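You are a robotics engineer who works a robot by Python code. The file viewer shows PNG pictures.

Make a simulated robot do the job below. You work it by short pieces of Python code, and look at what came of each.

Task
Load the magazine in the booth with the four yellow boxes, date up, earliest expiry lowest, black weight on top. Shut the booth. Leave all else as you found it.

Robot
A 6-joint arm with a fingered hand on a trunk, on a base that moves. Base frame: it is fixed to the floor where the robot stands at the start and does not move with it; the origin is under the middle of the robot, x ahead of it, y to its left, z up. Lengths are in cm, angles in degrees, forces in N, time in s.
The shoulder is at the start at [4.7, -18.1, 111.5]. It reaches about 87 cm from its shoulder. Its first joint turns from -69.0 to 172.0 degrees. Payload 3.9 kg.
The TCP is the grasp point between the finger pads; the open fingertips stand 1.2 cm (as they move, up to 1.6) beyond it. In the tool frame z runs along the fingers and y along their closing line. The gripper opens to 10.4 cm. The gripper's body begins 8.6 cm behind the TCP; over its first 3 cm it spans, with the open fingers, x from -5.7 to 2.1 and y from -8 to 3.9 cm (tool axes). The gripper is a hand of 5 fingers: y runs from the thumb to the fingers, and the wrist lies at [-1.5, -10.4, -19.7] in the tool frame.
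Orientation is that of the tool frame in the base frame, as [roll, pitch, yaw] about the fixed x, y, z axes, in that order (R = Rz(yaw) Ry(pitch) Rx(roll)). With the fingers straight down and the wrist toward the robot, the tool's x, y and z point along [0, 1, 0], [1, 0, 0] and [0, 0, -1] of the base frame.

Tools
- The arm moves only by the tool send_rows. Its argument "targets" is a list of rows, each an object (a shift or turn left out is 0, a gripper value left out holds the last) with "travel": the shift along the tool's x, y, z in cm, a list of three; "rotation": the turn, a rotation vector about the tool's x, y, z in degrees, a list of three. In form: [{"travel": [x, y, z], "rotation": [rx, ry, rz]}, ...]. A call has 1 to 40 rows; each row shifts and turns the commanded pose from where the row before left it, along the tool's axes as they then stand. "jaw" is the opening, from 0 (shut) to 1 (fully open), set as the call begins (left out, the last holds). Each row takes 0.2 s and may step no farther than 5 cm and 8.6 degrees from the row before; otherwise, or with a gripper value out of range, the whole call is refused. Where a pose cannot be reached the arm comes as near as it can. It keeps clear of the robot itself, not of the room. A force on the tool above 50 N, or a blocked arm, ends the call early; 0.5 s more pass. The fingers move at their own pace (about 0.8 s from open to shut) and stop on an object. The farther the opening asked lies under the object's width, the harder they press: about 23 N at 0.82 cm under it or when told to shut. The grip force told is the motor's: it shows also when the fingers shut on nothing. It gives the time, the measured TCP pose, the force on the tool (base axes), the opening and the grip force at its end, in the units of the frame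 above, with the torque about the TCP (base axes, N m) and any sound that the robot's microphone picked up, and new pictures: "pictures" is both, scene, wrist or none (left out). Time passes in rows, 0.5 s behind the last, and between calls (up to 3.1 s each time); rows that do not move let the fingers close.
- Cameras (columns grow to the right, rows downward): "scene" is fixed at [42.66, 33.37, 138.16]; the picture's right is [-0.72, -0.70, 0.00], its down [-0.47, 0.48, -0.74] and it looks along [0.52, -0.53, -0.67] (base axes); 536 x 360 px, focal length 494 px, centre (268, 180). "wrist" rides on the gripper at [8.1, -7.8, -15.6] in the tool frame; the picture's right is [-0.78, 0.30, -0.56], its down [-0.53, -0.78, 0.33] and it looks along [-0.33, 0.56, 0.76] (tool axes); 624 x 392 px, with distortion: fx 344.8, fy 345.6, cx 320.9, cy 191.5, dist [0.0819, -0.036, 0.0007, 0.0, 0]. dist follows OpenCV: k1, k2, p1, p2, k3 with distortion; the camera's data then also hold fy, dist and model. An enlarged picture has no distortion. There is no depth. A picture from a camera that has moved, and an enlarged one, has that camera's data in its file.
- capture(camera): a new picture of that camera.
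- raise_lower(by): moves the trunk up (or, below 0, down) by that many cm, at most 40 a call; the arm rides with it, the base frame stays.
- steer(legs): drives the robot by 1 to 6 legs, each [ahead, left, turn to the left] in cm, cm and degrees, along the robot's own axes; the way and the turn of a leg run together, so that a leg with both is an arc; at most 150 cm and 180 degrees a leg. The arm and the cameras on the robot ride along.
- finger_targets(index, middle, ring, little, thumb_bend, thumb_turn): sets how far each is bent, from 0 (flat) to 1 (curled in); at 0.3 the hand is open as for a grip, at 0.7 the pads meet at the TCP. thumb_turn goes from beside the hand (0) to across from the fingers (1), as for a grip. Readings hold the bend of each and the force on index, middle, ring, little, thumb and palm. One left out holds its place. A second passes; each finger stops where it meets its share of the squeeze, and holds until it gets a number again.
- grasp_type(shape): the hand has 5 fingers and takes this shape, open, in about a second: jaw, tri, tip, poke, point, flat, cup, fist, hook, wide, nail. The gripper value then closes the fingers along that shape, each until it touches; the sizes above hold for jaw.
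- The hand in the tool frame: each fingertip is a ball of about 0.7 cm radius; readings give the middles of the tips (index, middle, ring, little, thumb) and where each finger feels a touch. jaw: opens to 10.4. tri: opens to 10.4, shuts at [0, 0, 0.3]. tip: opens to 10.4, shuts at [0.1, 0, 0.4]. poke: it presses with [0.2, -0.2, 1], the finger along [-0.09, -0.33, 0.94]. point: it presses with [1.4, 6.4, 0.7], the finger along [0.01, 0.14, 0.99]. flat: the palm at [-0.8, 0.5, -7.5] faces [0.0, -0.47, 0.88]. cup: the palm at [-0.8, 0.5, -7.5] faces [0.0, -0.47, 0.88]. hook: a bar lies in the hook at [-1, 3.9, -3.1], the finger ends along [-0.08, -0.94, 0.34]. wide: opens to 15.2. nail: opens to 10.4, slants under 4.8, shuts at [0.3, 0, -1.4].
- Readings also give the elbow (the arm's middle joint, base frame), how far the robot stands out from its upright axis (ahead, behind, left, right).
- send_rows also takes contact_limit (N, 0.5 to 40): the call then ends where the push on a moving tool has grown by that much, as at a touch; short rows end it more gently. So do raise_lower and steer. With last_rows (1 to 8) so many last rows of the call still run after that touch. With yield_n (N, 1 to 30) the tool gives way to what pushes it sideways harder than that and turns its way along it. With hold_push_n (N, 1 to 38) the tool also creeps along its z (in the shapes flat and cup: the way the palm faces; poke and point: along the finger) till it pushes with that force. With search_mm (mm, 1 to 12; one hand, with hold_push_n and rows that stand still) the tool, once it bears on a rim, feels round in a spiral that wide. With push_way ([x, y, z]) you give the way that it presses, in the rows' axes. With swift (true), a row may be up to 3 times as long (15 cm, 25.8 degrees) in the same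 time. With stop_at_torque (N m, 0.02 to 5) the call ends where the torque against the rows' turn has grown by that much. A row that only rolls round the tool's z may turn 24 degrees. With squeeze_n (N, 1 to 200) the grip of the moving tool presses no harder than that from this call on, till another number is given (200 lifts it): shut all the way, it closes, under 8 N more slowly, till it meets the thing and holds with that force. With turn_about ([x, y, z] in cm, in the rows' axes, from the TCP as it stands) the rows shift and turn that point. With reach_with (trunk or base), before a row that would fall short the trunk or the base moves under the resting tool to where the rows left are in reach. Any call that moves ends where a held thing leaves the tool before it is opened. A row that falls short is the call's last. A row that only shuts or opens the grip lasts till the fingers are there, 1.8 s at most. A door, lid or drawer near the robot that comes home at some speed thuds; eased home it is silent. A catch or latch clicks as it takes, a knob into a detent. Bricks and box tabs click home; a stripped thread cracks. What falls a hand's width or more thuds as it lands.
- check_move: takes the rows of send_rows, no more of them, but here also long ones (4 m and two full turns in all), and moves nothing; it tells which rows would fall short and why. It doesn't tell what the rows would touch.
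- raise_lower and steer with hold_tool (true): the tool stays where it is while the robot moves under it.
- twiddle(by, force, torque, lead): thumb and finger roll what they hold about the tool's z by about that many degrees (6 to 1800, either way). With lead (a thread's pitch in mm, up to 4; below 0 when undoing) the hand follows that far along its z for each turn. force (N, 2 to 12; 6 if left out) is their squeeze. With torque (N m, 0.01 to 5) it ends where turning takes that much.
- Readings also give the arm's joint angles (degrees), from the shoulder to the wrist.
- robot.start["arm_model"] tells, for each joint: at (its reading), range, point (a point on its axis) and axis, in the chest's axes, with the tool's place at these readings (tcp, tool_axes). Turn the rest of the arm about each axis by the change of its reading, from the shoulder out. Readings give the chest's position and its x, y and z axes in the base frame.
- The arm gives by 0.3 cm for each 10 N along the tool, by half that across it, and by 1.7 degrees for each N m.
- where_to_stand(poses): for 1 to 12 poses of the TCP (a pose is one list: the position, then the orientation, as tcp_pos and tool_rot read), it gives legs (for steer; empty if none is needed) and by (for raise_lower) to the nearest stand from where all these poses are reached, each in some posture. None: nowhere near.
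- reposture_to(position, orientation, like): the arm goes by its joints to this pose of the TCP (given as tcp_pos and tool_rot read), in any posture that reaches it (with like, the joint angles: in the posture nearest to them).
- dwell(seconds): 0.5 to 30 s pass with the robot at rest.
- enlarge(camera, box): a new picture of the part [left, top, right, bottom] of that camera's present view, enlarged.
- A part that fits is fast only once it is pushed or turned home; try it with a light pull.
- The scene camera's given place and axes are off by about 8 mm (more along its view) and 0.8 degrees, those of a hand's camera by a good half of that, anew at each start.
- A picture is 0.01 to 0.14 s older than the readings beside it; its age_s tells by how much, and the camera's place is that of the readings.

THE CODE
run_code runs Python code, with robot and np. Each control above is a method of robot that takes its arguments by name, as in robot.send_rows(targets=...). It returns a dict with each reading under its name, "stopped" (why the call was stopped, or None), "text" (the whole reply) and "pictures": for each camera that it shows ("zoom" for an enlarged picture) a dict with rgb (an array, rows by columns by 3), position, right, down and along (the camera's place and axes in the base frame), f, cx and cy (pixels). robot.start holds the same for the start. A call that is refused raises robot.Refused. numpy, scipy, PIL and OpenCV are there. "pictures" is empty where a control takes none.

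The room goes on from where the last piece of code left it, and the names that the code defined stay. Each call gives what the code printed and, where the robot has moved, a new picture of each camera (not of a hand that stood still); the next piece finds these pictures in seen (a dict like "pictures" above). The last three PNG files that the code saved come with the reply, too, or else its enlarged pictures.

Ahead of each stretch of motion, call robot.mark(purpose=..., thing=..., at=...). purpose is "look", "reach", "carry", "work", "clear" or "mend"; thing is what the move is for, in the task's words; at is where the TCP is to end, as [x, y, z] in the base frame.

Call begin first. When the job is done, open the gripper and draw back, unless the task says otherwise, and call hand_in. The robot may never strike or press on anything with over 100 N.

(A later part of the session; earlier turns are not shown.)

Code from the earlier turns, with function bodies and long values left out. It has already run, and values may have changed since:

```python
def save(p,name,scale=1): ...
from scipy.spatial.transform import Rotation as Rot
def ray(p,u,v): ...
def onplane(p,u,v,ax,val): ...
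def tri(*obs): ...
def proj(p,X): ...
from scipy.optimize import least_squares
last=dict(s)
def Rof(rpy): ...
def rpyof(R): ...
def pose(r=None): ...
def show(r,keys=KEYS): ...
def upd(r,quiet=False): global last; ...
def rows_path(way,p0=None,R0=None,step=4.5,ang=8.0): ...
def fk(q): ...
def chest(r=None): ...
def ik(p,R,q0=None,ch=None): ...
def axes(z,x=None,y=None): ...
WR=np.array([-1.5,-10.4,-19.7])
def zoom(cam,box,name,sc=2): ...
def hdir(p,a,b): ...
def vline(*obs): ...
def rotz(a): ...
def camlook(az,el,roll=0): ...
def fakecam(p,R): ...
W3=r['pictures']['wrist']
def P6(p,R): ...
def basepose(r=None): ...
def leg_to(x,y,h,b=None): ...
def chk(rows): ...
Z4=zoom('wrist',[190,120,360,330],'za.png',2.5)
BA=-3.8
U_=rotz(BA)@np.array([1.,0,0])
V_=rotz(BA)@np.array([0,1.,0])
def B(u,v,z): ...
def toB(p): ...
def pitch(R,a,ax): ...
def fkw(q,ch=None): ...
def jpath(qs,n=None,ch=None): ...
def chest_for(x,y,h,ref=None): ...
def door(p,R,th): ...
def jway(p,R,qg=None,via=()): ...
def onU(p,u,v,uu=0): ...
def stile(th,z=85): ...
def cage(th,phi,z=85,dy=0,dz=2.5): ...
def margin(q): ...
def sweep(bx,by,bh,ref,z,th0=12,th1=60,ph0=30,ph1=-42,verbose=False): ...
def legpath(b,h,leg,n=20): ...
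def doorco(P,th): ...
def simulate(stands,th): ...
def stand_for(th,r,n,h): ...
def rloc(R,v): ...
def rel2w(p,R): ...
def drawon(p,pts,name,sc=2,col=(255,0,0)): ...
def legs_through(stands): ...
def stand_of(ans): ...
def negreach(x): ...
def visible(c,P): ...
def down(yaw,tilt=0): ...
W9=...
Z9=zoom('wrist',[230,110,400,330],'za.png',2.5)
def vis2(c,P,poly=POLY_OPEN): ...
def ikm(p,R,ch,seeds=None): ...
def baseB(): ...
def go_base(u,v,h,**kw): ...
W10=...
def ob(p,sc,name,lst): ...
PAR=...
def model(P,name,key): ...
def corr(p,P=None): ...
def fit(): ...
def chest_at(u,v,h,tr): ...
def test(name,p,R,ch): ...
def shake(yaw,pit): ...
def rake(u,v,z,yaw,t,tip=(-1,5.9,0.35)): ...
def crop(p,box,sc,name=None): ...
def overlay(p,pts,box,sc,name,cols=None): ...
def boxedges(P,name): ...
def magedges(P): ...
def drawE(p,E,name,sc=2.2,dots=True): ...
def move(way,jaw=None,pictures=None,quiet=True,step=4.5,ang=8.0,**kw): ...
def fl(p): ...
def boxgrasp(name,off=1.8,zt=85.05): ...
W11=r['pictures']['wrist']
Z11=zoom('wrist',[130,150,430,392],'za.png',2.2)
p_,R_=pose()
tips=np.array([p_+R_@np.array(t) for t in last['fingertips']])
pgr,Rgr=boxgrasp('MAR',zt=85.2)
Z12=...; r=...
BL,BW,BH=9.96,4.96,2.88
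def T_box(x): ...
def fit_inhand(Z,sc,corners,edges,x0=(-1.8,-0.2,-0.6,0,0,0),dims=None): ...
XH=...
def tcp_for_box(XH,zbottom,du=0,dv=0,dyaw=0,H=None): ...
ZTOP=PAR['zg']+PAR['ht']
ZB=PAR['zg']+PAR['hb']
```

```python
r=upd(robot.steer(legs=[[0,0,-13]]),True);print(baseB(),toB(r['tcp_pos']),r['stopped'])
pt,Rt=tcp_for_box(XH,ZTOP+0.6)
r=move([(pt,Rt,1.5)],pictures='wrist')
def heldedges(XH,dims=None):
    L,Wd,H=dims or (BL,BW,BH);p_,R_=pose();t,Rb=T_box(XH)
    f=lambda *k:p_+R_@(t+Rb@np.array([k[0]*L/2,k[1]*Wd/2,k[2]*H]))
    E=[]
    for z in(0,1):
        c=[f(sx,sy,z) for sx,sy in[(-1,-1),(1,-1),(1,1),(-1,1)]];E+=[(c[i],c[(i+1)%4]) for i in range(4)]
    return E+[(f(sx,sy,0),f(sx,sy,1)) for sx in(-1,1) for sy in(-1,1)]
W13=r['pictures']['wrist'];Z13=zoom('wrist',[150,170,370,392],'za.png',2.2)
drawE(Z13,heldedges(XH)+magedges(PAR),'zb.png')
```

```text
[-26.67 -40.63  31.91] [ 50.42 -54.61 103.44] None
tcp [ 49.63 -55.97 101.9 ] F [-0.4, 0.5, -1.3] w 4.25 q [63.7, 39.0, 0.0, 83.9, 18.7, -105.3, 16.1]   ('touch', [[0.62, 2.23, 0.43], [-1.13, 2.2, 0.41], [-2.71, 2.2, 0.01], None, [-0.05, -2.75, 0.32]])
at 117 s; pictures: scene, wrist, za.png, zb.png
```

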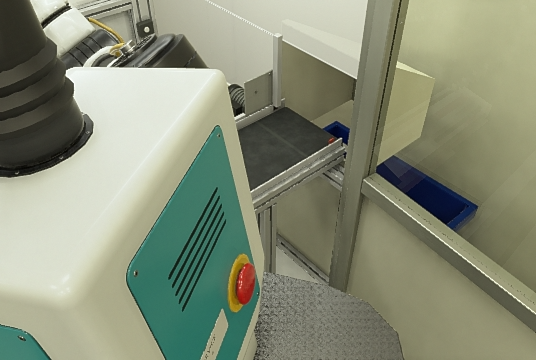

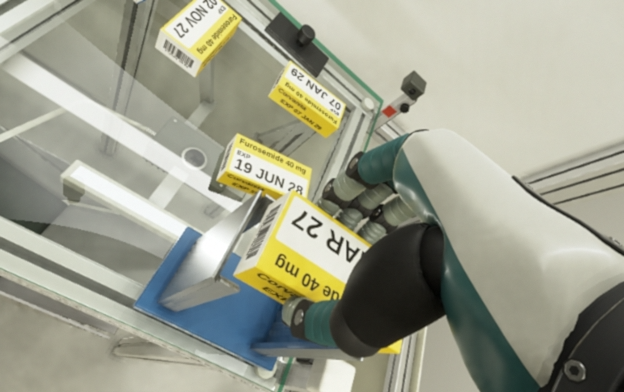

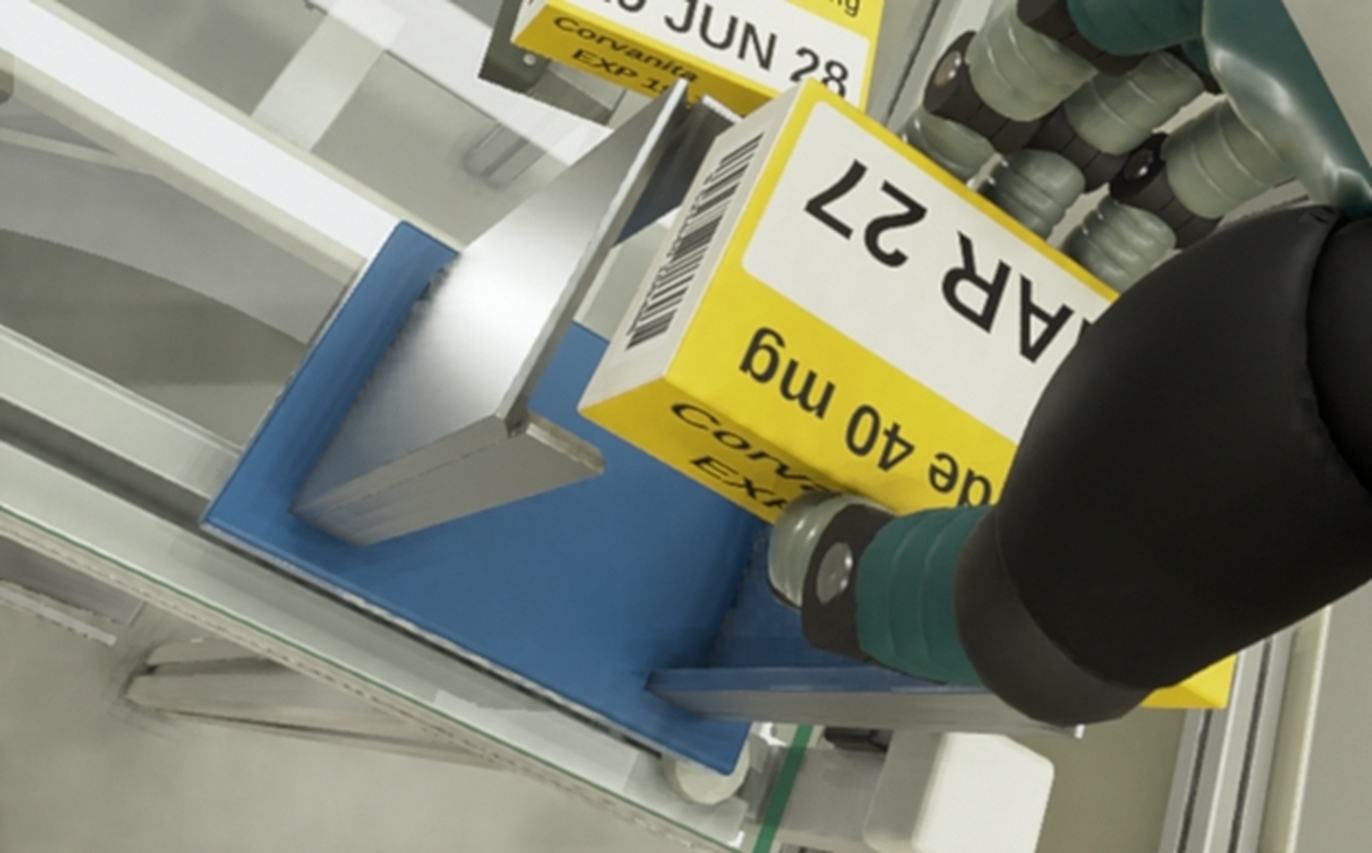

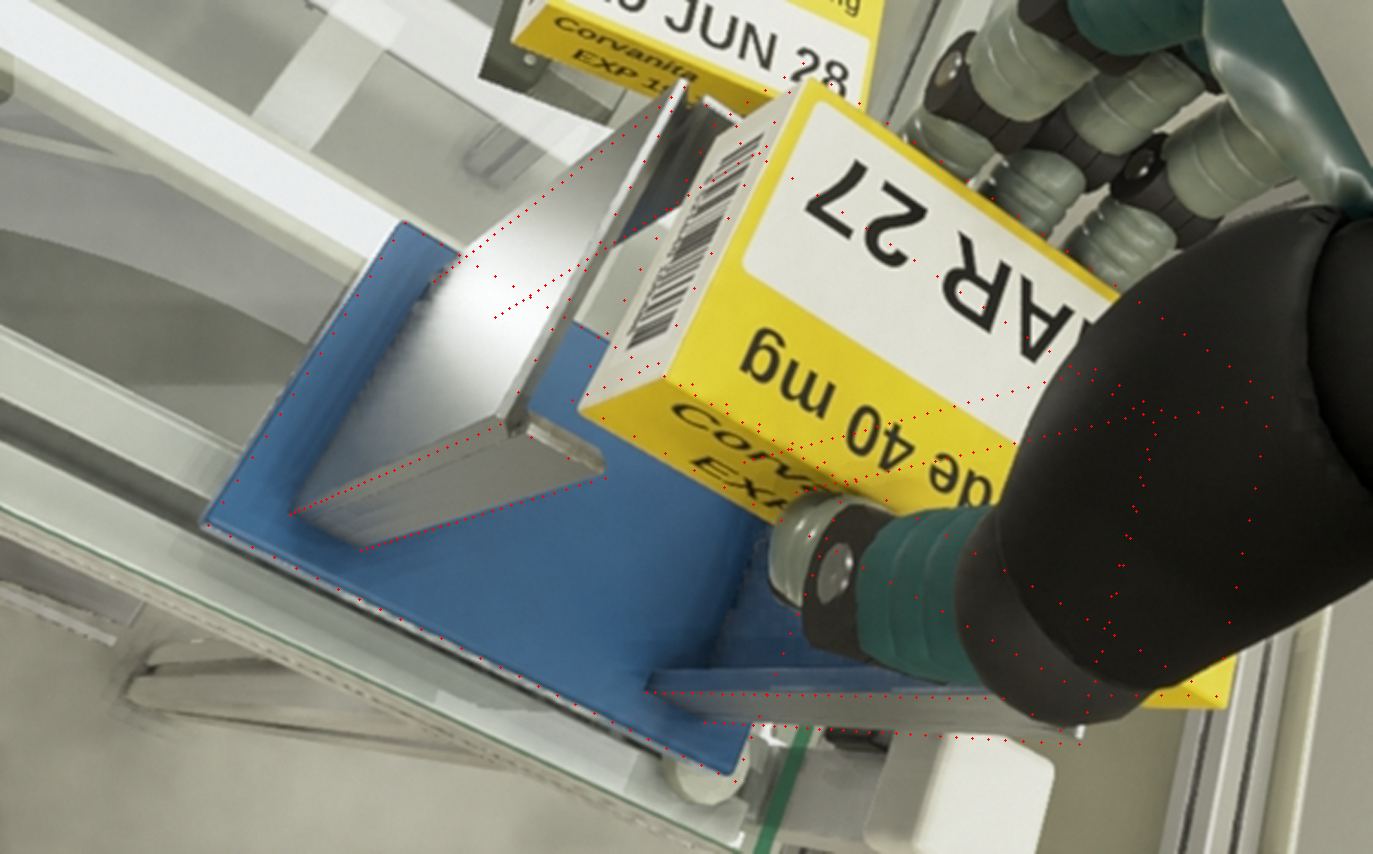

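```python
ob(Z13,2.2,'M',[(('web',-1,1),(684,82)),(('web',-1,-1),(503,418)),(('fo',-1,1),(705,100)),(('fo',-1,-1),(527,426)),(('fi',-1,-1),(603,468)),(('bt',-1,1),(402,222)),(('bt',-1,-1),(205,524)),(('bt',1,-1),(730,775)),(('e',-1,-1),(362,546)),(('e',1,-1),(648,688)),(('web',1,-1),(1082,735))])
fit()
XH=fit_inhand(Z13,2.2,[((1,1,0),(808,79)),((1,-1,0),(664,377)),((1,-1,1),(577,409)),((-1,-1,0),(1227,707))],[(((1,1,0),(-1,1,0)),(1118,296)),(((1,-1,1),(-1,-1,1)),(770,524))])
ZTOP=PAR['zg']+PAR['ht'];ZB=PAR['zg']+PAR['hb']
pt,Rt=tcp_for_box(XH,ZTOP+0.3);print(toB(pt),toB(pose()[0]))
robot.mark(purpose='carry',thing='yellow box 24 MAR 27',at=fl(tcp_for_box(XH,ZTOP-8.5)[0]))
r=move([(pt,Rt,1),tcp_for_box(XH,ZTOP-1.5)+(0.3,),tcp_for_box(XH,ZTOP-7)+(0.5,),tcp_for_box(XH,ZTOP-10)+(0.25,)],contact_limit=3.5,pictures='wrist')
W14=r['pictures']['wrist'];drawE(W14,heldedges(XH)+magedges(PAR),'w1.png');print(r['finger forces'],r['wrist_torque'])
```

```text
rms 0.4721121662693454
zg=82.96±0.10, L=9.93±0.04, Wd=4.95±0.04, H=2.86±0.05, MARu=54.33±0.09, MARv=-39.15±0.06, MARa=53.37±0.36, JUNu=63.59±0.10, JUNv=-54.97±0.08, JUNa=-77.21±0.51, NOVu=75.06±0.10, NOVv=-39.97±0.07, NOVa=179.44±0.39, JANu=77.83±0.10, JANv=-55.29±0.09, JANa=93.77±0.56, Wu=86.92±0.19, Wv=-50.20±0.10, Wa=-92.32±0.88, WL=9.82±0.12, WW=4.68±0.23, WH=0.74±0.14, WK=3.25±0.17, Mu=49.51±0.07, Mv=-57.56±0.07, Ma=-90.44±0.23, a=6.91±0.05, b=3.93±0.05, hb=1.52±0.08, c=5.58±0.07, d=3.03±0.06, e=3.84±0.03, ht=15.83±0.07, dt=3.01±0.04, ci=5.09±0.04, ct=5.54±0.04, dw=3.05±0.05, wrx=0.08±0.07, wry=-0.02±0.05, wrz=-0.24±0.05, wx=0.05±0.09, wy=0.11±0.10, wz=-0.95±0.07, srx=-0.42±0.27, sry=0.04±0.23, srz=-0.17±0.30, sx=0.28±0.48, sy=0.10±0.48, sz=0.04±0.47
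in hand [-1.84 -0.28 -0.32  0.67 -0.6   1.68] res [-0.3 -2.4 -0.5 -1.6  2.   4.7 -2.3  1.3  1.1  1.3]
[ 49.75 -55.71 101.68] [ 49.63 -55.97 101.9 ]
tcp [ 49.67 -55.88  91.23] F [-0.4, 0.9, 0.7] w 4.31 q [45.7, 42.0, 0.0, 88.6, 23.6, -91.9, 23.6]   ('touch', [[0.61, 2.32, 0.4], [-1.05, 2.25, 0.19], [-2.68, 2.22, -0.02], [-5.53, 2.5, -6.54], [0.06, -2.69, 0.28]])
[5.2, 3.1, 1.5, 0.7, 9.5, 0.0] [-0.1, -0.02, 0.02]
at 124 s; pictures: scene, wrist, w1.png
```

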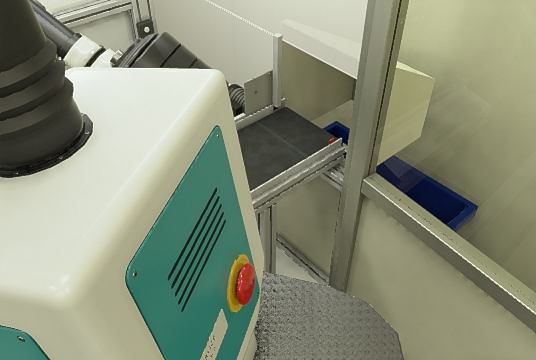

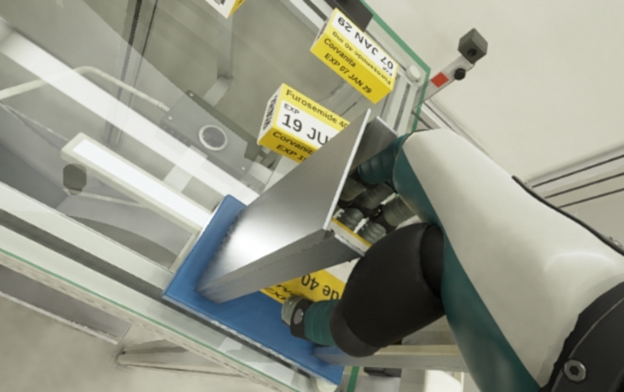

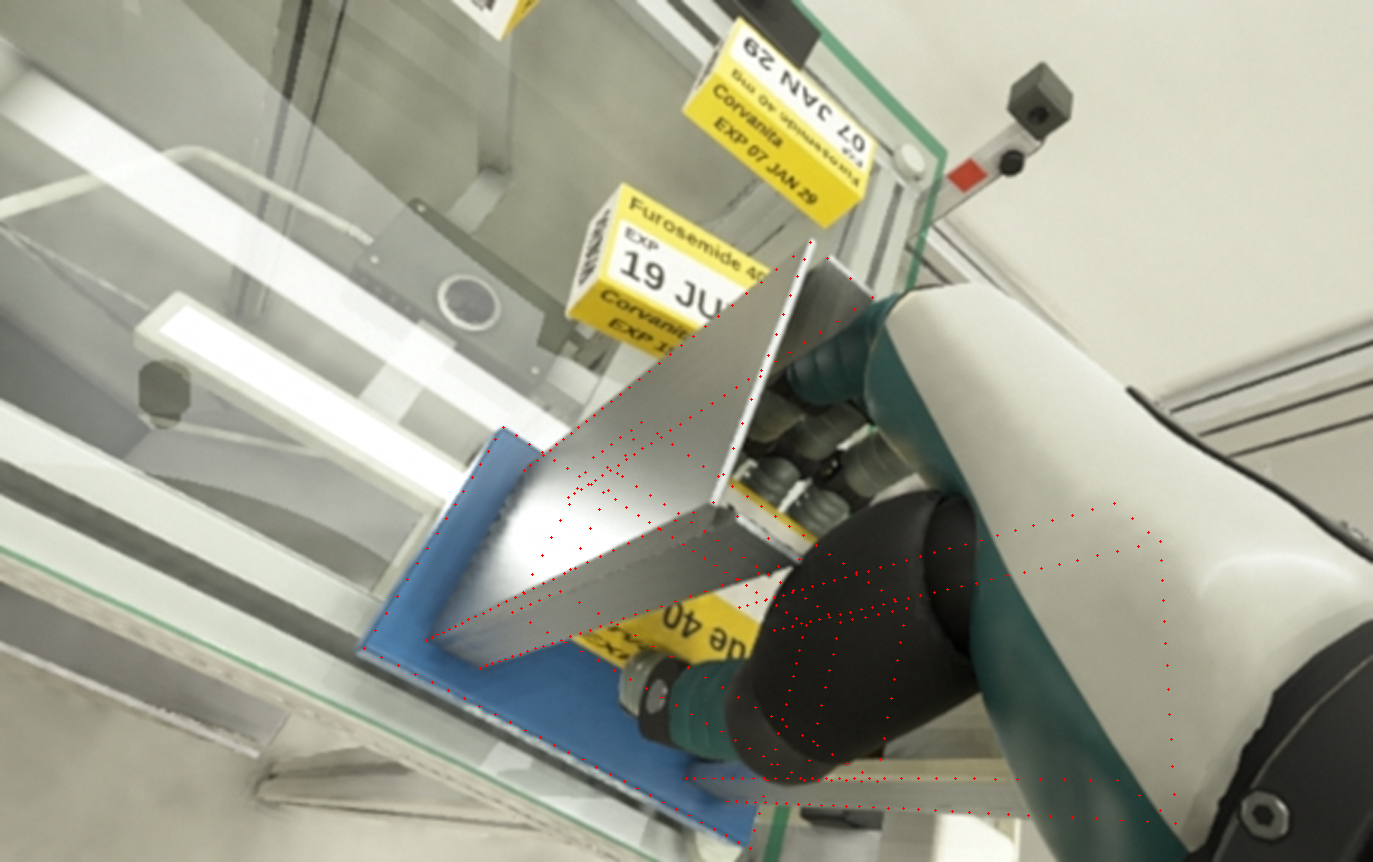

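```python
p1,R1=tcp_for_box(XH,ZTOP-10.5,dv=0.06)
r=move([(p1,R1,0.2),tcp_for_box(XH,ZB-0.2,dv=0.06)+(0.2,)],contact_limit=3,pictures='wrist')
W15=r['pictures']['wrist'];drawE(W15,heldedges(XH)+magedges(PAR),'w1.png');print(r['finger forces'],r['wrist_torque'])
```

```text
tcp [ 49.75 -55.76  87.17] F [0.8, -1.1, -1.0] w 4.34 q [41.2, 41.3, 0.0, 87.5, 23.5, -86.8, 24.8] stopped in row 24: the force on the tool changed by as much as was asked; the commanded pose now lies on the row's line, as far along as the tool got  ('touch', [[0.58, 2.23, 0.39], [-1.01, 2.2, 0.28], [-2.87, 2.1, 0.0], None, [0.0, -2.73, 0.26]])
[6.0, 3.2, 1.3, 0.2, 10.6, 0.0] [0.02, -0.01, 0.03]
at 130 s; pictures: scene, wrist, w1.png
```

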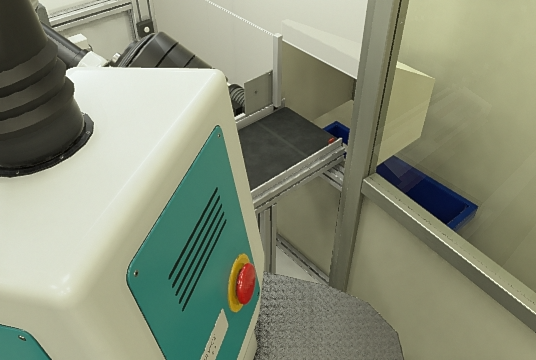

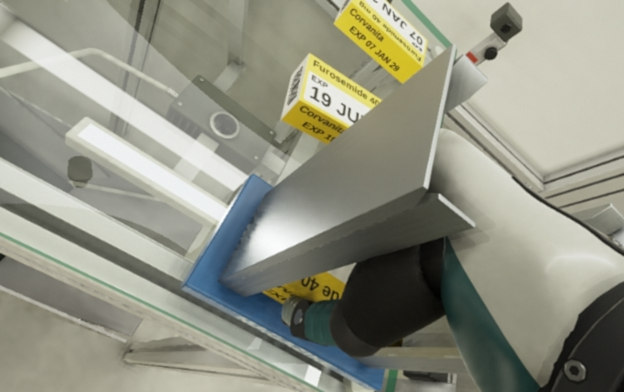

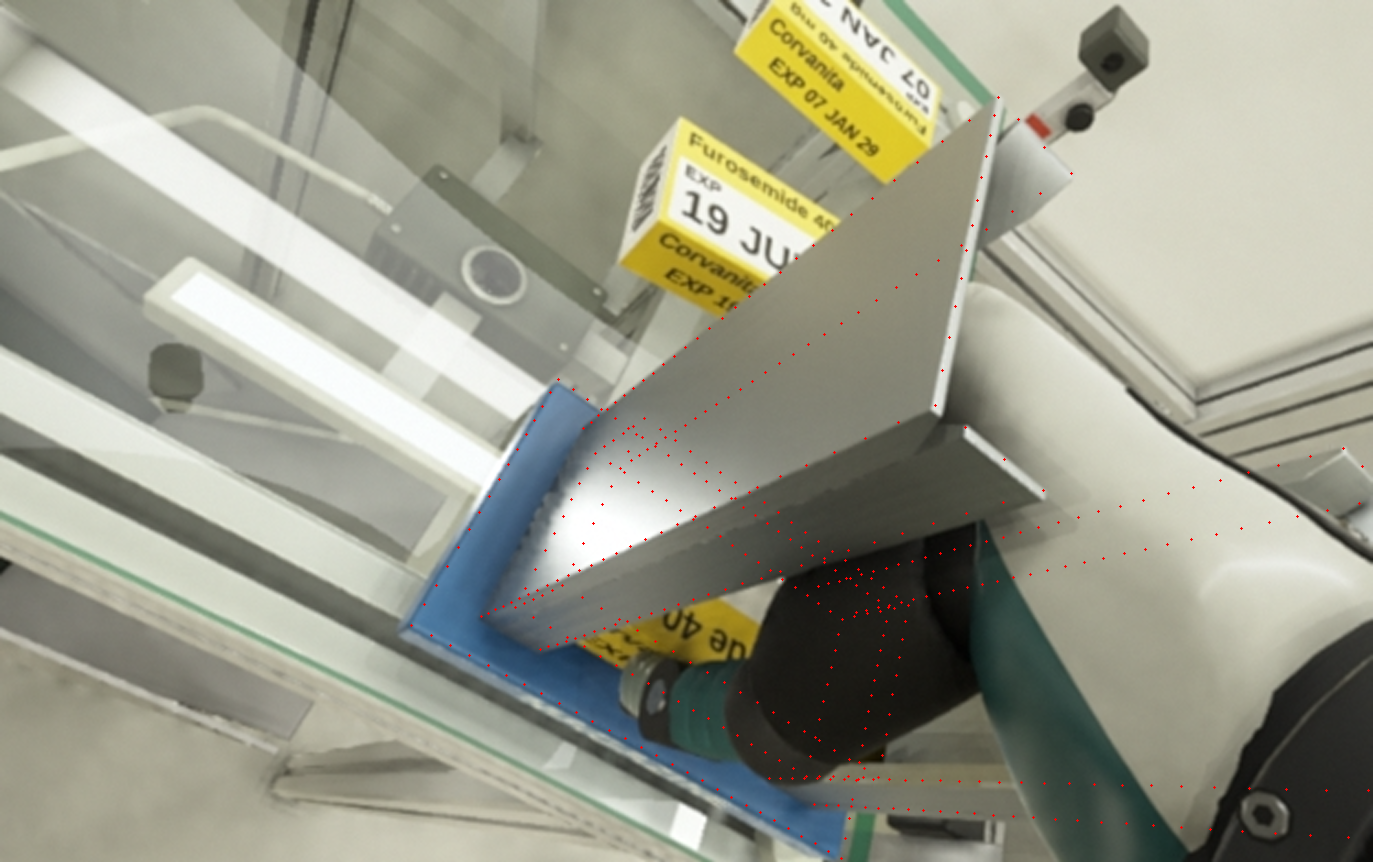

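```python
p0,R0=pose()
robot.mark(purpose='clear',thing='yellow box 24 MAR 27',at=fl(p0+np.array([0,0,15])))
r=upd(robot.send_rows(targets=[{'travel':[0,0,0]}],jaw=0.6),True);print(r['width'],r['finger forces'],r['contact_force'])
r=move([(p0+np.array([0,0,15]),R0,0.5)],contact_limit=3,pictures='wrist')
W16=r['pictures']['wrist'];drawE(W16,magedges(PAR),'w1.png')
```

```text
6.26 [0.0, 0.1, 0.0, 0.1, 0.8, 0.2] [-0.7, -0.5, 0.1]
tcp [ 49.68 -55.4  102.31] F [0.0, -0.3, 1.2] w 6.17 q [64.3, 38.5, 0.0, 83.7, 18.6, -105.1, 16.2]
at 138 s; pictures: scene, wrist, w1.png
```

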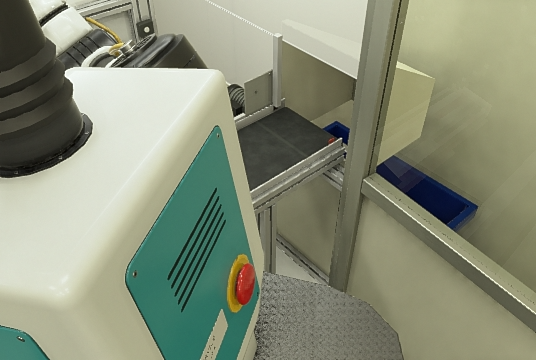

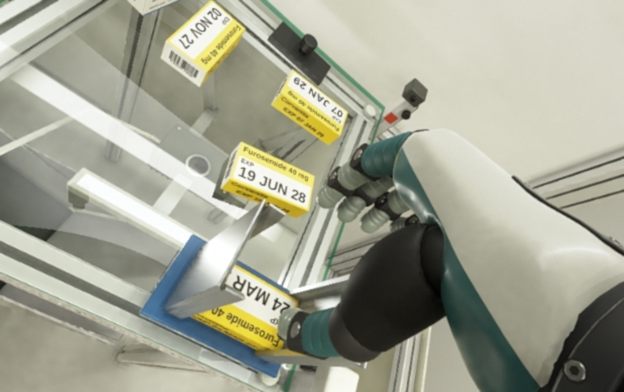

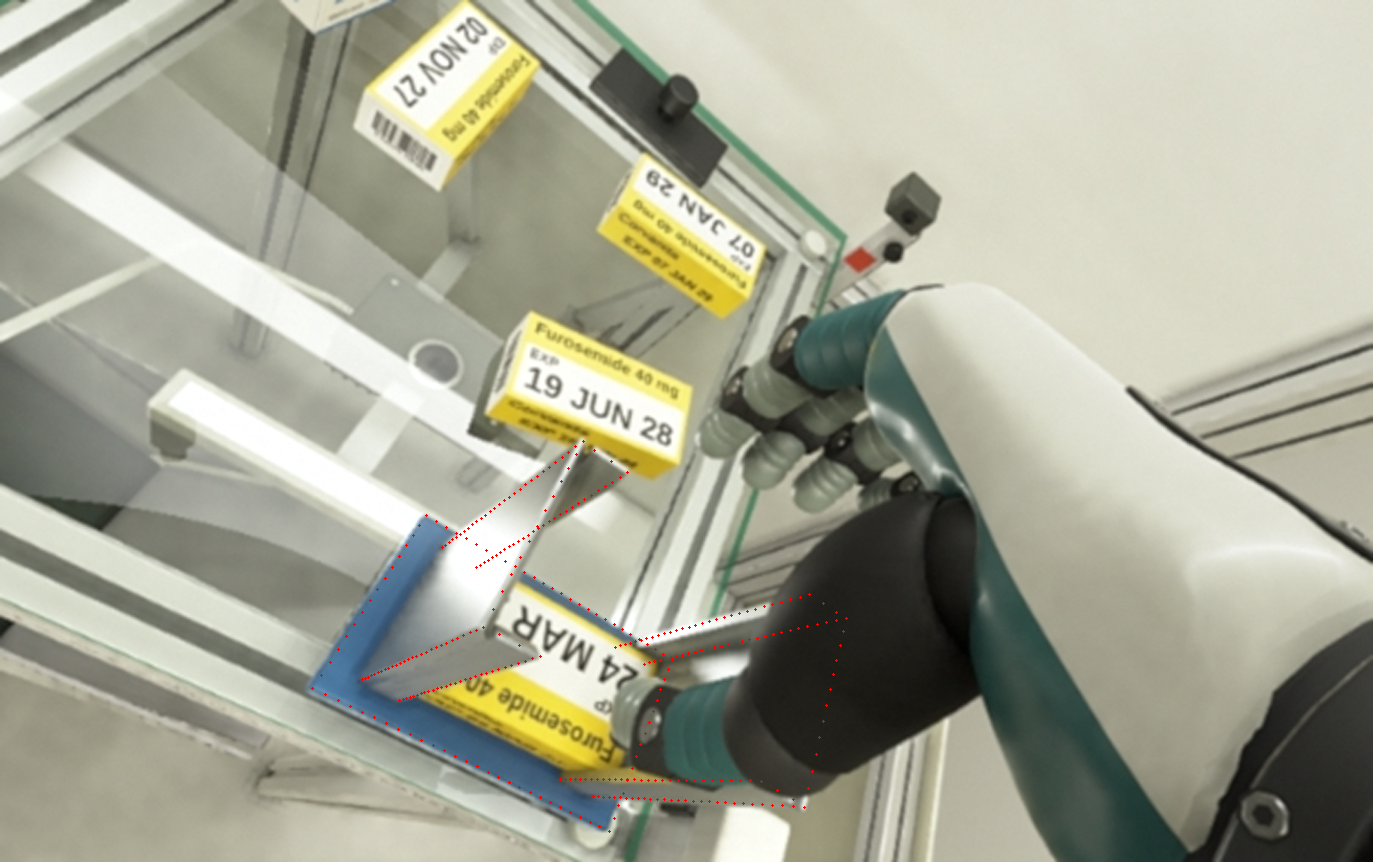

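```python
def obox(u,v,a,hx,hy,z0,z1): return (np.array([u,v,(z0+z1)/2]),rotz(a),np.array([hx,hy,(z1-z0)/2]))
def obstacles(skip=()):
    P=PAR;O={}
    O['shelf']=obox(67.5,-46,0,25,22,76,P['zg'])
    O['mag']=obox(P['Mu'],P['Mv'],P['Ma'],5.6,3.1,P['zg'],ZTOP)
    O['magbase']=obox(P['Mu'],P['Mv'],P['Ma'],6.95,3.95,P['zg'],ZB)
    O['plate']=obox(35,-20,0,8,8,60,84)
    O['sensor']=obox(45,-71,0,3,3,76,92)
    O['conv']=obox(21,-30,0,15,80,55,68)
    O['saline']=obox(22,-55,0,8,13,62,72)
    O['met']=obox(78,-29.5,0,6,3.5,P['zg'],87.2)
    O['ldoor']=obox(2,50,0,2,50,0,150)
    for n in('NOV','JUN','JAN'):
        if n not in LOADED: O[n]=obox(P[n+'u'],P[n+'v'],P[n+'a'],5,2.5,P['zg'],P['zg']+2.9)
    O['W']=obox(P['Wu'],P['Wv'],P['Wa'],4.9,2.4,P['zg'],P['zg']+.8);O['knob']=obox(P['Wu'],P['Wv'],0,1.1,1.1,P['zg'],P['zg']+3.3)
    return {k:v for k,v in O.items() if k not in skip}
LOADED={'MAR'}
def sd(o,X):
    d=np.abs((X-o[0])@o[1])-o[2];return np.linalg.norm(np.maximum(d,0),axis=1)+np.minimum(d.max(1),0)
def hand_spheres(kind):
    S=[[x,y,z,1.6] for x in(-4.2,-1.8,0.6) for y,z in((2.3,-8.5),(-0.5,-10),(-3.3,-11.8))]
    S+=[[-1.5,-5.6,-13.8,3.0],[8.6,-8.6,-16.8,2.8],[4,-8,-16.5,1.5]]
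    if kind=='rake':
        S+=[[x,y,z,0.9] for x in(0.6,-1.1,-2.8,-4.5) for y,z in((5.5,-5.5),(7,-3))]+[[2,-2.5,-9.5,1.8],[4,0,-7,1.2],[5,2,-5.5,1]]
    else:
        S+=[[x,y,z,0.9] for x in(0.6,-1.1,-2.8,-4.5) for y,z in((5,-5.5),(6,-3))]+[[0.3,-4.5,-9,1.9],[0,-5.5,-5.5,1.4],[0,-5.5,-2.5,1.1]]
    return np.array(S,float)
def clearance(p,R,q,ch,kind='jaw',skip=()):
    pts=fkw(q,ch)[2];sh,el,wr=pts[1],pts[3],p+R@WR
    X=[np.r_[sh+(el-sh)*t,5.5] for t in np.linspace(0,1,7)]+[np.r_[el+(wr-el)*t,5.5-1.2*t] for t in np.linspace(.1,.9,9)]+[np.r_[wr,4.8]]
    X+=[np.r_[p+R@s_[:3],s_[3]] for s_ in hand_spheres(kind)]
    X=np.array(X);Xb=np.array([toB(x[:3]) for x in X]);best=(99,None,None)
    for k,o in obstacles(skip).items():
        d=sd(o,Xb)-X[:,3];i=d.argmin()
        if d[i]<best[0]: best=(round(float(d[i]),1),k,int(i))
    return best
TIP=(-0.3,7.6,-0.1)
cases={'top':(tcp_for_box(XH,ZTOP+1.0)+('jaw',('mag',))),'in':(tcp_for_box(XH,ZB+2.9)+('jaw',('mag','magbase'))),
 'rNOV':rake(74.5,-40,86.5,-20,28,TIP)+('rake',()),'rJAN':rake(77,-53,86.5,-20,28,TIP)+('rake',()),'rJUN':rake(63,-53,86.5,-45,25,TIP)+('rake',()),'rJUN2':rake(54,-37,86.5,-45,25,TIP)+('rake',()),
 'gNOV':(B(53,-38.5,85.2),down(BA-65,0),'jaw',('NOV',))}
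for st_ in[(-25.3,-39,35,-4),(-25.3,-41,38,-4),(-25.3,-37,33,-5),(-25.3,-39,37,-6)]:
    ch=chest_at(*st_);print(st_)
    for k,(p,R,kind,skip) in cases.items():
        q,e,pts=ikm(p,R,ch);print('  ',k,q.round(),round(e,1),clearance(p,R,q,ch,kind,skip))
```

```text
(-25.3, -39, 35, -4)
   top [  67.   52.    0.   89.   31. -110.   20.] 0.0 (16.5, 'sensor', 36)
   in [ 35.  64.   0.  98.  44. -87.  37.] 0.0 (8.0, 'JUN', 30)
   rNOV [ 85.  16.   0.   2. -63. -37.  81.] 0.2 (2.0, 'NOV', 30)
   rJAN [ 84.  27.   0.   2. -54. -27.  72.] 0.4 (1.7, 'mag', 16)
   rJUN [ 59.  19.   0.  55. -44. -78.  68.] 0.0 (1.1, 'mag', 17)
   rJUN2 [ 58.  -1.   0.  60. -61. -90.  71.] 0.0 (3.3, 'plate', 11)
   gNOV [  77.   11.    0.   40.  -33. -103.   81.] 0.0 (3.6, 'shelf', 39)
(-25.3, -41, 38, -4)
   top [  63.   57.    0.   92.   35. -109.   25.] 0.0 (16.4, 'sensor', 8)
   in [ 21.  80.   0. 101.  54. -75.  49.] 0.0 (8.0, 'JUN', 30)
   rNOV [ 85.  18.   0.   2. -62. -38.  82.] 0.0 (2.0, 'NOV', 30)
   rJAN [ 81.  29.   0.   6. -50. -30.  69.] 0.0 (1.7, 'mag', 16)
   rJUN [ 58.  21.   0.  56. -43. -80.  69.] 0.0 (1.1, 'mag', 17)
   rJUN2 [ 58.   1.   0.  59. -61. -91.  73.] 0.0 (3.2, 'plate', 11)
   gNOV [  77.   13.    0.   41.  -32. -104.   82.] 0.0 (3.6, 'shelf', 39)
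(-25.3, -37, 33, -5)
   top [  71.   50.    0.   87.   29. -111.   16.] 0.0 (16.5, 'sensor', 36)
   in [ 40.  63.   0.  97.  44. -89.  33.] 0.0 (8.0, 'JUN', 30)
   rNOV [ 81.  15.   0.  14. -53. -41.  70.] 0.0 (2.0, 'NOV', 30)
   rJAN [ 86.  27.   0.   2. -52. -27.  68.] 0.1 (1.7, 'mag', 16)
   rJUN [ 60.  19.   0.  57. -43. -79.  65.] 0.0 (1.1, 'mag', 17)
   rJUN2 [ 58.  -2.   0.  64. -61. -90.  68.] 0.0 (2.6, 'plate', 11)
   gNOV [  78.   11.    0.   43.  -34. -104.   78.] 0.0 (3.6, 'shelf', 39)
(-25.3, -39, 37, -6)
   top [  69.   57.    0.   90.   35. -112.   22.] 0.0 (16.0, 'sensor', 8)
   in [ 24.  84.   0. 100.  59. -75.  47.] 0.6 (8.0, 'JUN', 30)
   rNOV [ 77.  18.   0.  27. -45. -48.  62.] 0.0 (2.0, 'NOV', 30)
   rJAN [ 75.  30.   0.  27. -32. -39.  53.] 0.0 (1.7, 'mag', 16)
   rJUN [ 59.  23.   0.  62. -40. -83.  65.] 0.0 (1.1, 'mag', 17)
   rJUN2 [ 59.   1.   0.  67. -60. -93.  67.] 0.0 (1.8, 'plate', 11)
   gNOV [  78.   15.    0.   48.  -32. -108.   78.] 0.0 (3.6, 'shelf', 39)
at 138 s; pictures: none, as the robot has not moved
```

```python
robot.mark(purpose='reach',thing='yellow box 19 JUN 28',at=fl(rake(63.3,-53.5,86.5,-45,25,TIP)[0]))
r=upd(robot.finger_targets(index=0.2,middle=0.22,ring=0.2,little=0.2,thumb_bend=0.05,thumb_turn=0.0),True)
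print(r['fingertips'],r['bend'],r['finger forces'])
TP=np.array(r['fingertips'])
for t in(20,25,30): print(t,(TP@down(0,t).T).round(2).tolist(),down(0,t)@WR)
```

```text
[[0.71, 6.07, 0.07], [-1.09, 6.39, 0.3], [-2.86, 6.37, -0.34], [-4.19, 4.65, -1.41], [1.23, -7.02, -0.3]] [0.31, 0.27, 0.28, 0.41, 0.23, 0.91] [0.0, 0.1, 0.1, 0.0, 0.1, 0.0]
20 [[5.73, 0.71, 2.01], [6.11, -1.09, 1.9], [5.87, -2.86, 2.5], [3.89, -4.19, 2.92], [-6.7, 1.23, -2.12]] [-16.51  -1.5   14.95]
25 [[5.53, 0.71, 2.5], [5.92, -1.09, 2.43], [5.63, -2.86, 3.0], [3.62, -4.19, 3.24], [-6.49, 1.23, -2.69]] [-17.75  -1.5   13.46]
30 [[5.29, 0.71, 2.97], [5.68, -1.09, 2.94], [5.35, -2.86, 3.48], [3.32, -4.19, 3.55], [-6.23, 1.23, -3.25]] [-18.86  -1.5   11.86]
at 140 s; pictures: scene, wrist
```

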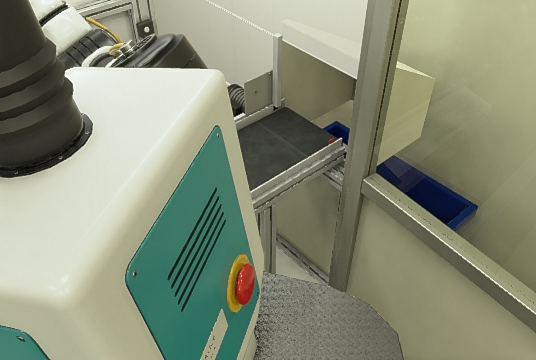

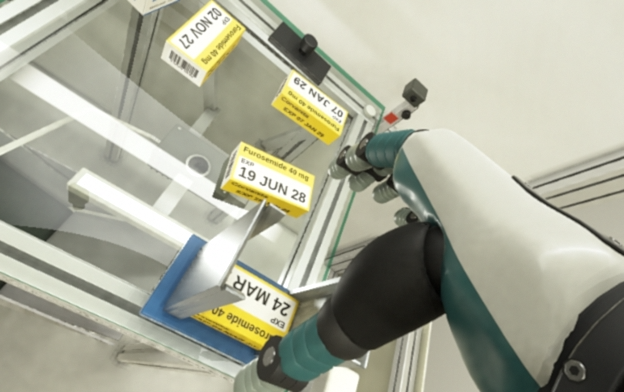

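```python
TIP=(-0.2,7.3,0.0)
ph,Rh=rake(62,-51.5,105.5,-42,22,TIP)
print(toB(ph),ik(ph,Rh)[:2])
r=move([(ph,Rh)],pictures='wrist');print(r['fingertips'],r['bend'])
```

```text
[ 57.1  -46.82 102.77] (array([ 77.61,  11.75,   0.  ,  45.73, -46.89, -83.75,  55.35]), 8.007289366026163e-12)
tcp [ 57.12 -46.95 102.52] F [0.2, 0.1, 0.5] w 13.94 q [76.8, 11.9, 0.0, 47.2, -46.9, -84.0, 54.7]   
[[0.69, 7.32, -0.38], [-1.08, 7.29, 0.23], [-2.86, 7.27, -0.52], [-4.15, 4.41, -1.4], [4.03, -7.77, -1.25]] [0.2, 0.22, 0.2, 0.43, 0.0, 0.74]
at 142 s; pictures: scene, wrist
```

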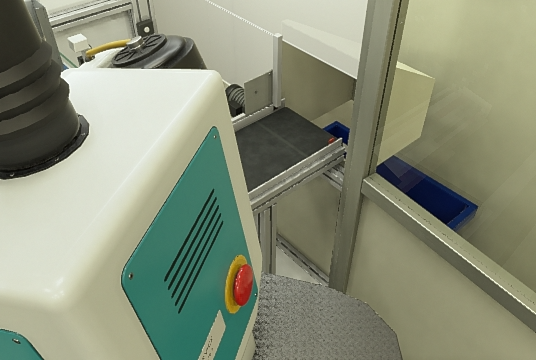

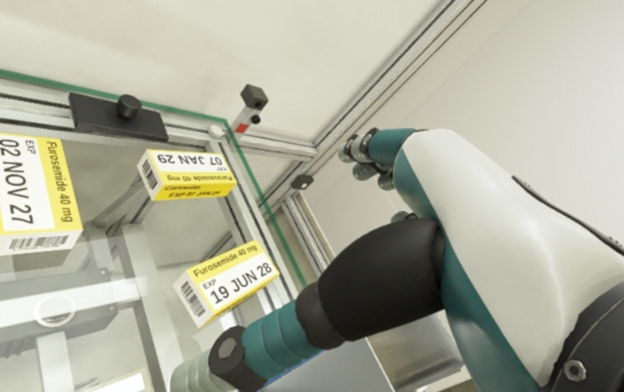

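```python
r=upd(robot.raise_lower(by=-12),True);print(toB(r['tcp_pos']),r['tool_rot'],r['stopped'],r['joint angles'],r['chest position'],r['trunk travel left (down, up)']);print(r['fingertips'],r['bend'],r['finger forces'],r['time'])
CH12=dict(r)
```

```text
[ 57.05 -47.03  91.04] [157.8, 0.1, 44.0] None [81.7, 13.7, 0.0, 64.2, -44.5, -92.5, 46.7] [70.7, 26.72, 98.6] [-10.3, 35.4]
[[0.78, 7.39, -0.38], [-1.08, 7.29, 0.23], [-2.86, 7.27, -0.52], [-3.97, 3.73, -1.07], [6.7, -7.34, -2.65]] [0.19, 0.22, 0.2, 0.47, 0.0, 0.54] [0.1, 0.1, 0.1, 0.0, 0.0, 0.0] 143.8
at 144 s; pictures: scene, wrist
```

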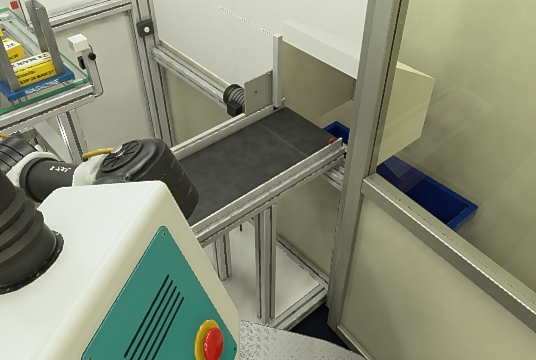

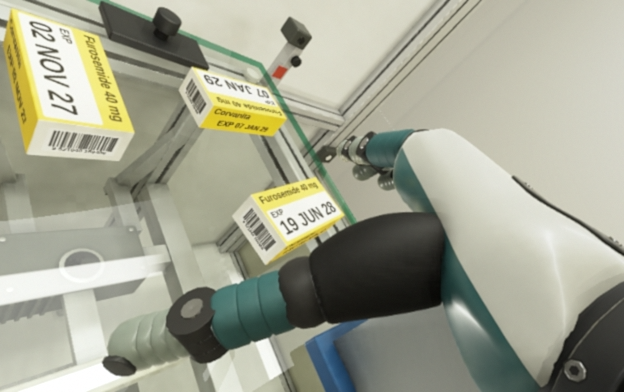

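```python
r=upd(robot.finger_targets(index=0.245,middle=0.22,ring=0.26,little=0.15,thumb_bend=0.05,thumb_turn=0.0),True)
print(r['fingertips'],r['bend'],r['finger forces'],r['time'])
TP=np.array(r['fingertips']);print((TP@down(0,25).T).round(2).tolist())
```

```text
[[0.64, 6.02, 0.15], [-1.08, 7.29, 0.23], [-2.83, 6.59, -0.05], [-4.43, 5.58, -1.9], [8.32, -6.84, -4.08]] [0.31, 0.22, 0.26, 0.31, 0.0, 0.41] [0.1, 0.1, 0.0, 0.0, 0.1, 0.0] 145.2
[[5.52, 0.64, 2.41], [6.7, -1.08, 2.87], [5.95, -2.83, 2.83], [4.25, -4.43, 4.08], [-7.92, 8.32, 0.81]]
at 145 s; pictures: scene, wrist
```

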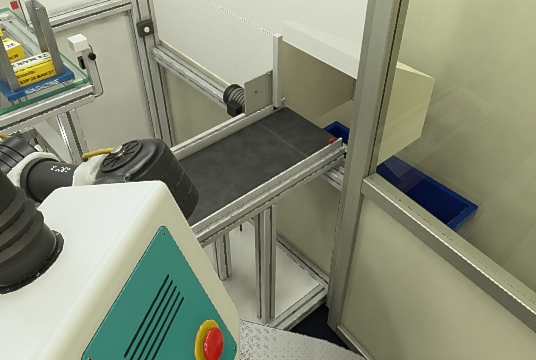

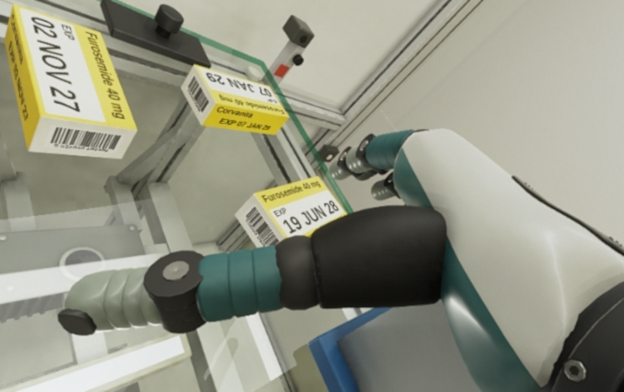

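```python
TIP=(-1.08,7.0,0.2)
pj,Rj=rake(63.6,-54.0,89.0,-45,24,TIP)
q,e,_=ik(pj,Rj);print(q,e,clearance(pj,Rj,q,chest(),'rake'))
r=move([(pj,Rj,0.45)],pictures='wrist')
print(r['fingertips'],r['bend'],r['time'])
def tipsB():
    p_,R_=pose();return np.array([toB(p_+R_@np.array(t)) for t in last['fingertips']])
print(tipsB())
```

```text
[ 79.67  15.54   0.    55.38 -45.65 -85.21  55.44] 2.6669897225284214e-14 (1.9, 'mag', 17)
tcp [ 59.77 -48.52  86.34] F [0.2, 0.6, 0.4] w 15.62 q [79.4, 15.4, 0.0, 56.4, -45.8, -85.6, 54.9]   
[[0.69, 6.76, -0.1], [-1.08, 7.29, 0.23], [-2.83, 6.59, -0.05], [-4.76, 6.88, -2.75], [10.43, -5.14, -7.76]] [0.24, 0.22, 0.26, 0.11, 0.01, 0.1] 148.5
[[ 64.61 -52.33  89.2 ]
 [ 63.8  -54.02  89.12]
 [ 62.04 -54.74  89.09]
 [ 60.08 -55.51  91.68]
 [ 61.52 -35.56  91.29]]
at 148 s; pictures: scene, wrist
```

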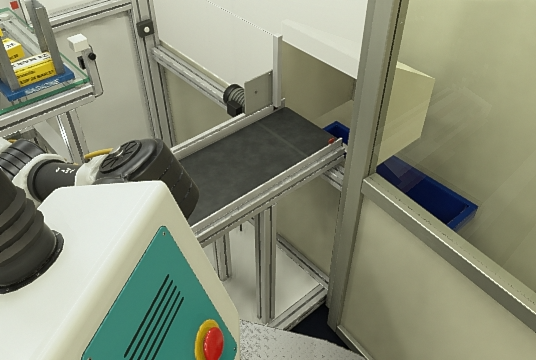

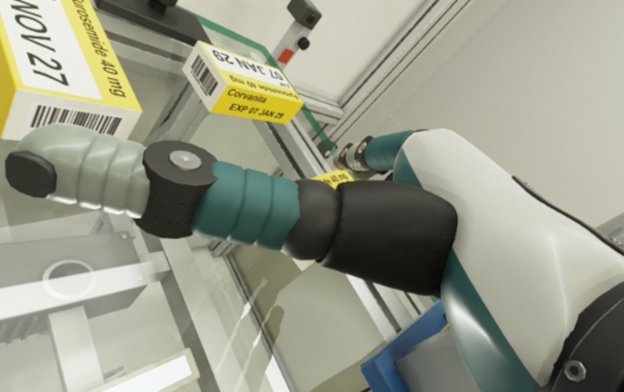

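```python
p0,R0=pose()
r=move([(p0+np.array([0,0,-1.8]),Rj,0.6),(p0+np.array([0,0,-3.4]),Rj,0.15)],contact_limit=2)
print(tipsB()[:3],r['finger forces'])
def drag(dpts,push=3,step=1.0,dyaw=0,pictures='wrist'):
    "dpts: cumulative (du,dv) way points of the fingertips"
    p0,R0=pose();tip=np.array(last['fingertips'])[:3].mean(0);t0=p0+R0@tip
    way=[]
    for i,(du,dv) in enumerate(dpts):
        R=rotz(dyaw*(i+1)/len(dpts))@R0;way.append((t0+du*U_+dv*V_-R@tip,R,step))
    ch=chest();q=last['joint angles'];cl=[]
    for p,R,_ in way:
        q,e,_=ik(p,R,q);cl.append((round(e,1),clearance(p,R,q,ch,'rake',('JUN','JAN','NOV','W','knob'))))
    print(cl)
    return move(way,hold_push_n=push,push_way=fl(R0.T@np.array([0,0,-1.])),pictures=pictures)
if r['stopped']:
    robot.mark(purpose='work',thing='yellow box 19 JUN 28',at=fl(pose()[0]-11.5*U_+23.5*V_))
    r=drag([(-2,9)]);print(tipsB()[:3],r['finger forces'],r['bend'])
    Zs=zoom('scene',[0,0,120,120],'za.png',2)
```

```text
tcp [ 59.79 -48.53  83.57] F [0.1, -2.1, 2.2] w 15.7 q [76.4, 15.4, 0.0, 56.7, -45.8, -84.0, 57.4] stopped in row 13: the force on the tool changed by as much as was asked; the commanded pose now lies on the row's line, as far along as the tool got  ('touch', [[0.73, 6.4, 0.51], [-1.02, 6.9, 0.71], None, None, None])
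[[ 64.58 -52.25  86.27]
 [ 63.77 -54.05  86.45]
 [ 61.98 -54.65  86.4 ]] [1.5, 1.0, 0.0, 0.0, 0.1, 0.0]
[(0.0, (3.0, 'plate', 9))]
tcp [ 57.81 -39.49  83.27] F [0.5, -1.1, 2.0] w 15.87 q [79.5, 5.4, 0.0, 50.9, -54.6, -86.6, 62.8]   ('touch', [[0.7, 6.7, 0.42], [-1.14, 7.19, 0.63], [-2.78, 6.41, 0.28], None, None])
[[ 62.68 -43.34  86.31]
 [ 61.8  -44.97  86.31]
 [ 60.14 -45.72  86.26]] [0.7, 0.6, 0.8, 0.0, 0.1, 0.0] [0.22, 0.21, 0.25, 0.12, 0.1, 0.0]
at 154 s; pictures: scene, wrist, za.png
```

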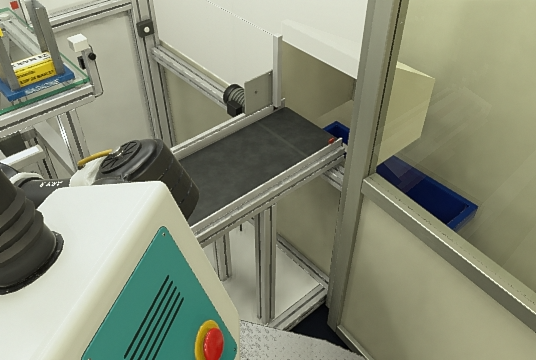

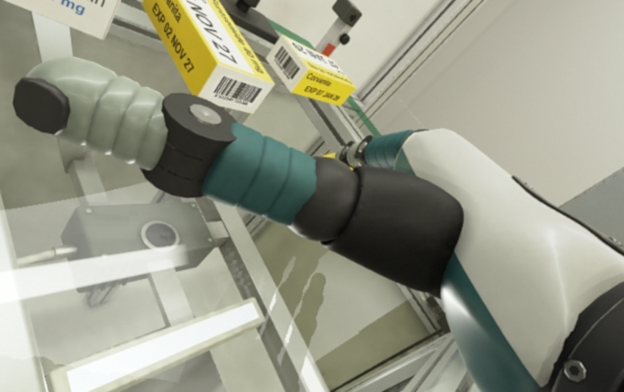

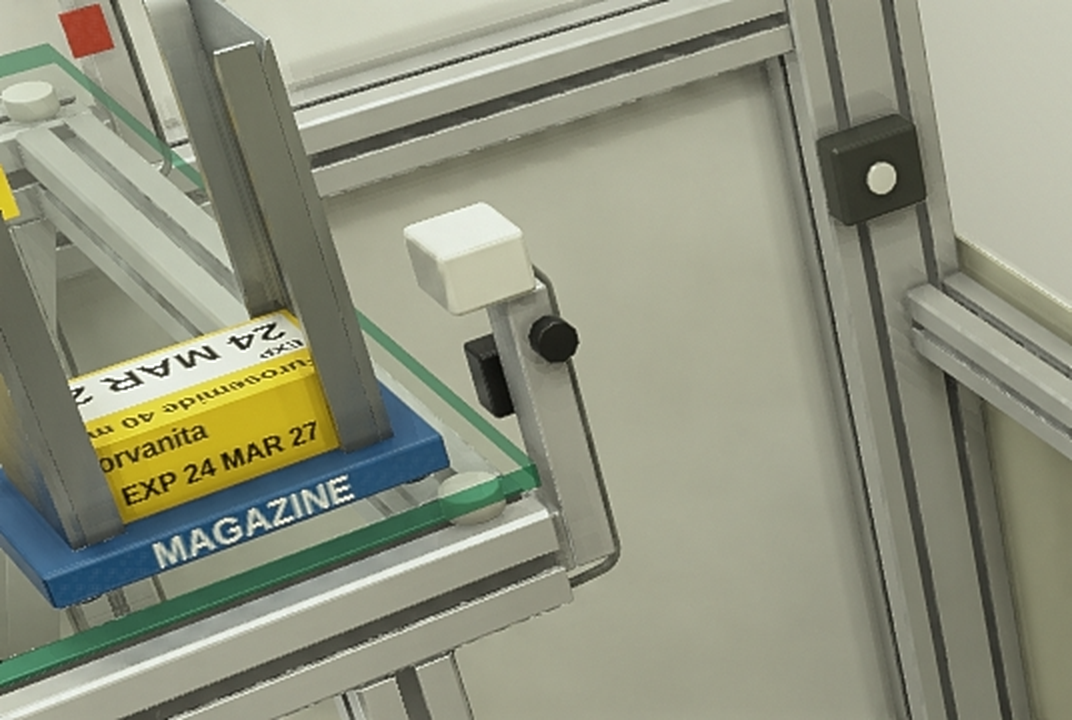

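```python
def triB(*obs):
    X,e=tri(*[(corr(p),(u+.5)/sc-.5,(v+.5)/sc-.5) for p,sc,u,v in obs]);return toB(X),e
print('FL',triB((W9,2,146,460),(W3,2,677,199),(Z4,2.5,748,932)))
print('FR',triB((W9,2,272,537),(W3,2,724,196),(Z4,2.5,804,792)))
print('NR',triB((W9,2,171,651),(W3,2,710,221),(Z4,2.5,875,776)))
print('NL',triB((W9,2,14,565),(W3,2,653,215),(Z4,2.5,819,925)))
def onZ(p,sc,u,v,z): return toB(onplane(corr(p),(u+.5)/sc-.5,(v+.5)/sc-.5,2,z))
for uv in[(128,410),(335,541),(190,728)]: print(onZ(W9,2,*uv,84))
zg=PAR['zg']
print('glass',onZ(W9,2,312,515,zg),onZ(W9,2,548,238,zg),onZ(W10,2,497,765,zg),onZ(W10,2,572,237,zg))
print('met',onZ(Z9,2.5,551,231,zg),onZ(Z9,2.5,626,302,zg),onZ(Z9,2.5,679,119,zg+4.2),onZ(Z9,2.5,747,186,zg+4.2))
p0,R0=pose();ch=chest();q=last['joint angles']
for du,dv in[(0,0),(-5,7),(-9.5,14.5)]:
    q,e,pts=ik(p0+du*U_+dv*V_,R0,q);print(q.round(),toB(pts[3]),toB(pts[5]))
```

```text
FL (array([ 42.91, -16.27,  81.89]), [0.41, 0.5, 0.28])
FR (array([ 42.12, -23.33,  82.59]), [0.06, 0.14, 0.13])
NR (array([ 34.95, -23.24,  82.32]), [0.05, 0.06, 0.05])
NL (array([ 34.97, -15.93,  82.5 ]), [0.07, 0.09, 0.08])
[ 43.17 -13.95  84.  ]
[ 42.88 -26.16  84.  ]
[ 31.93 -25.99  84.  ]
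glass [ 44.27 -24.29  82.96] [ 91.51 -25.29  82.96] [ 44.23 -66.82  82.96] [ 91.27 -67.1   82.96]
met [ 74.29 -28.66  82.96] [ 73.45 -33.03  82.96] [ 82.05 -30.37  87.16] [ 81.1  -34.68  87.16]
[ 80.   5.   0.  50. -55. -86.  64.] [ 18.33 -37.99  84.05] [ 44.24 -28.05  96.89]
[ 78.  -4.   0.  54. -62. -92.  65.] [ 15.22 -33.77  82.97] [ 39.24 -21.05  96.89]
[ 79. -13.   0.  50. -68. -96.  70.] [ 12.18 -29.54  84.  ] [ 34.74 -13.55  96.89]
at 154 s; pictures: none, as the robot has not moved
```

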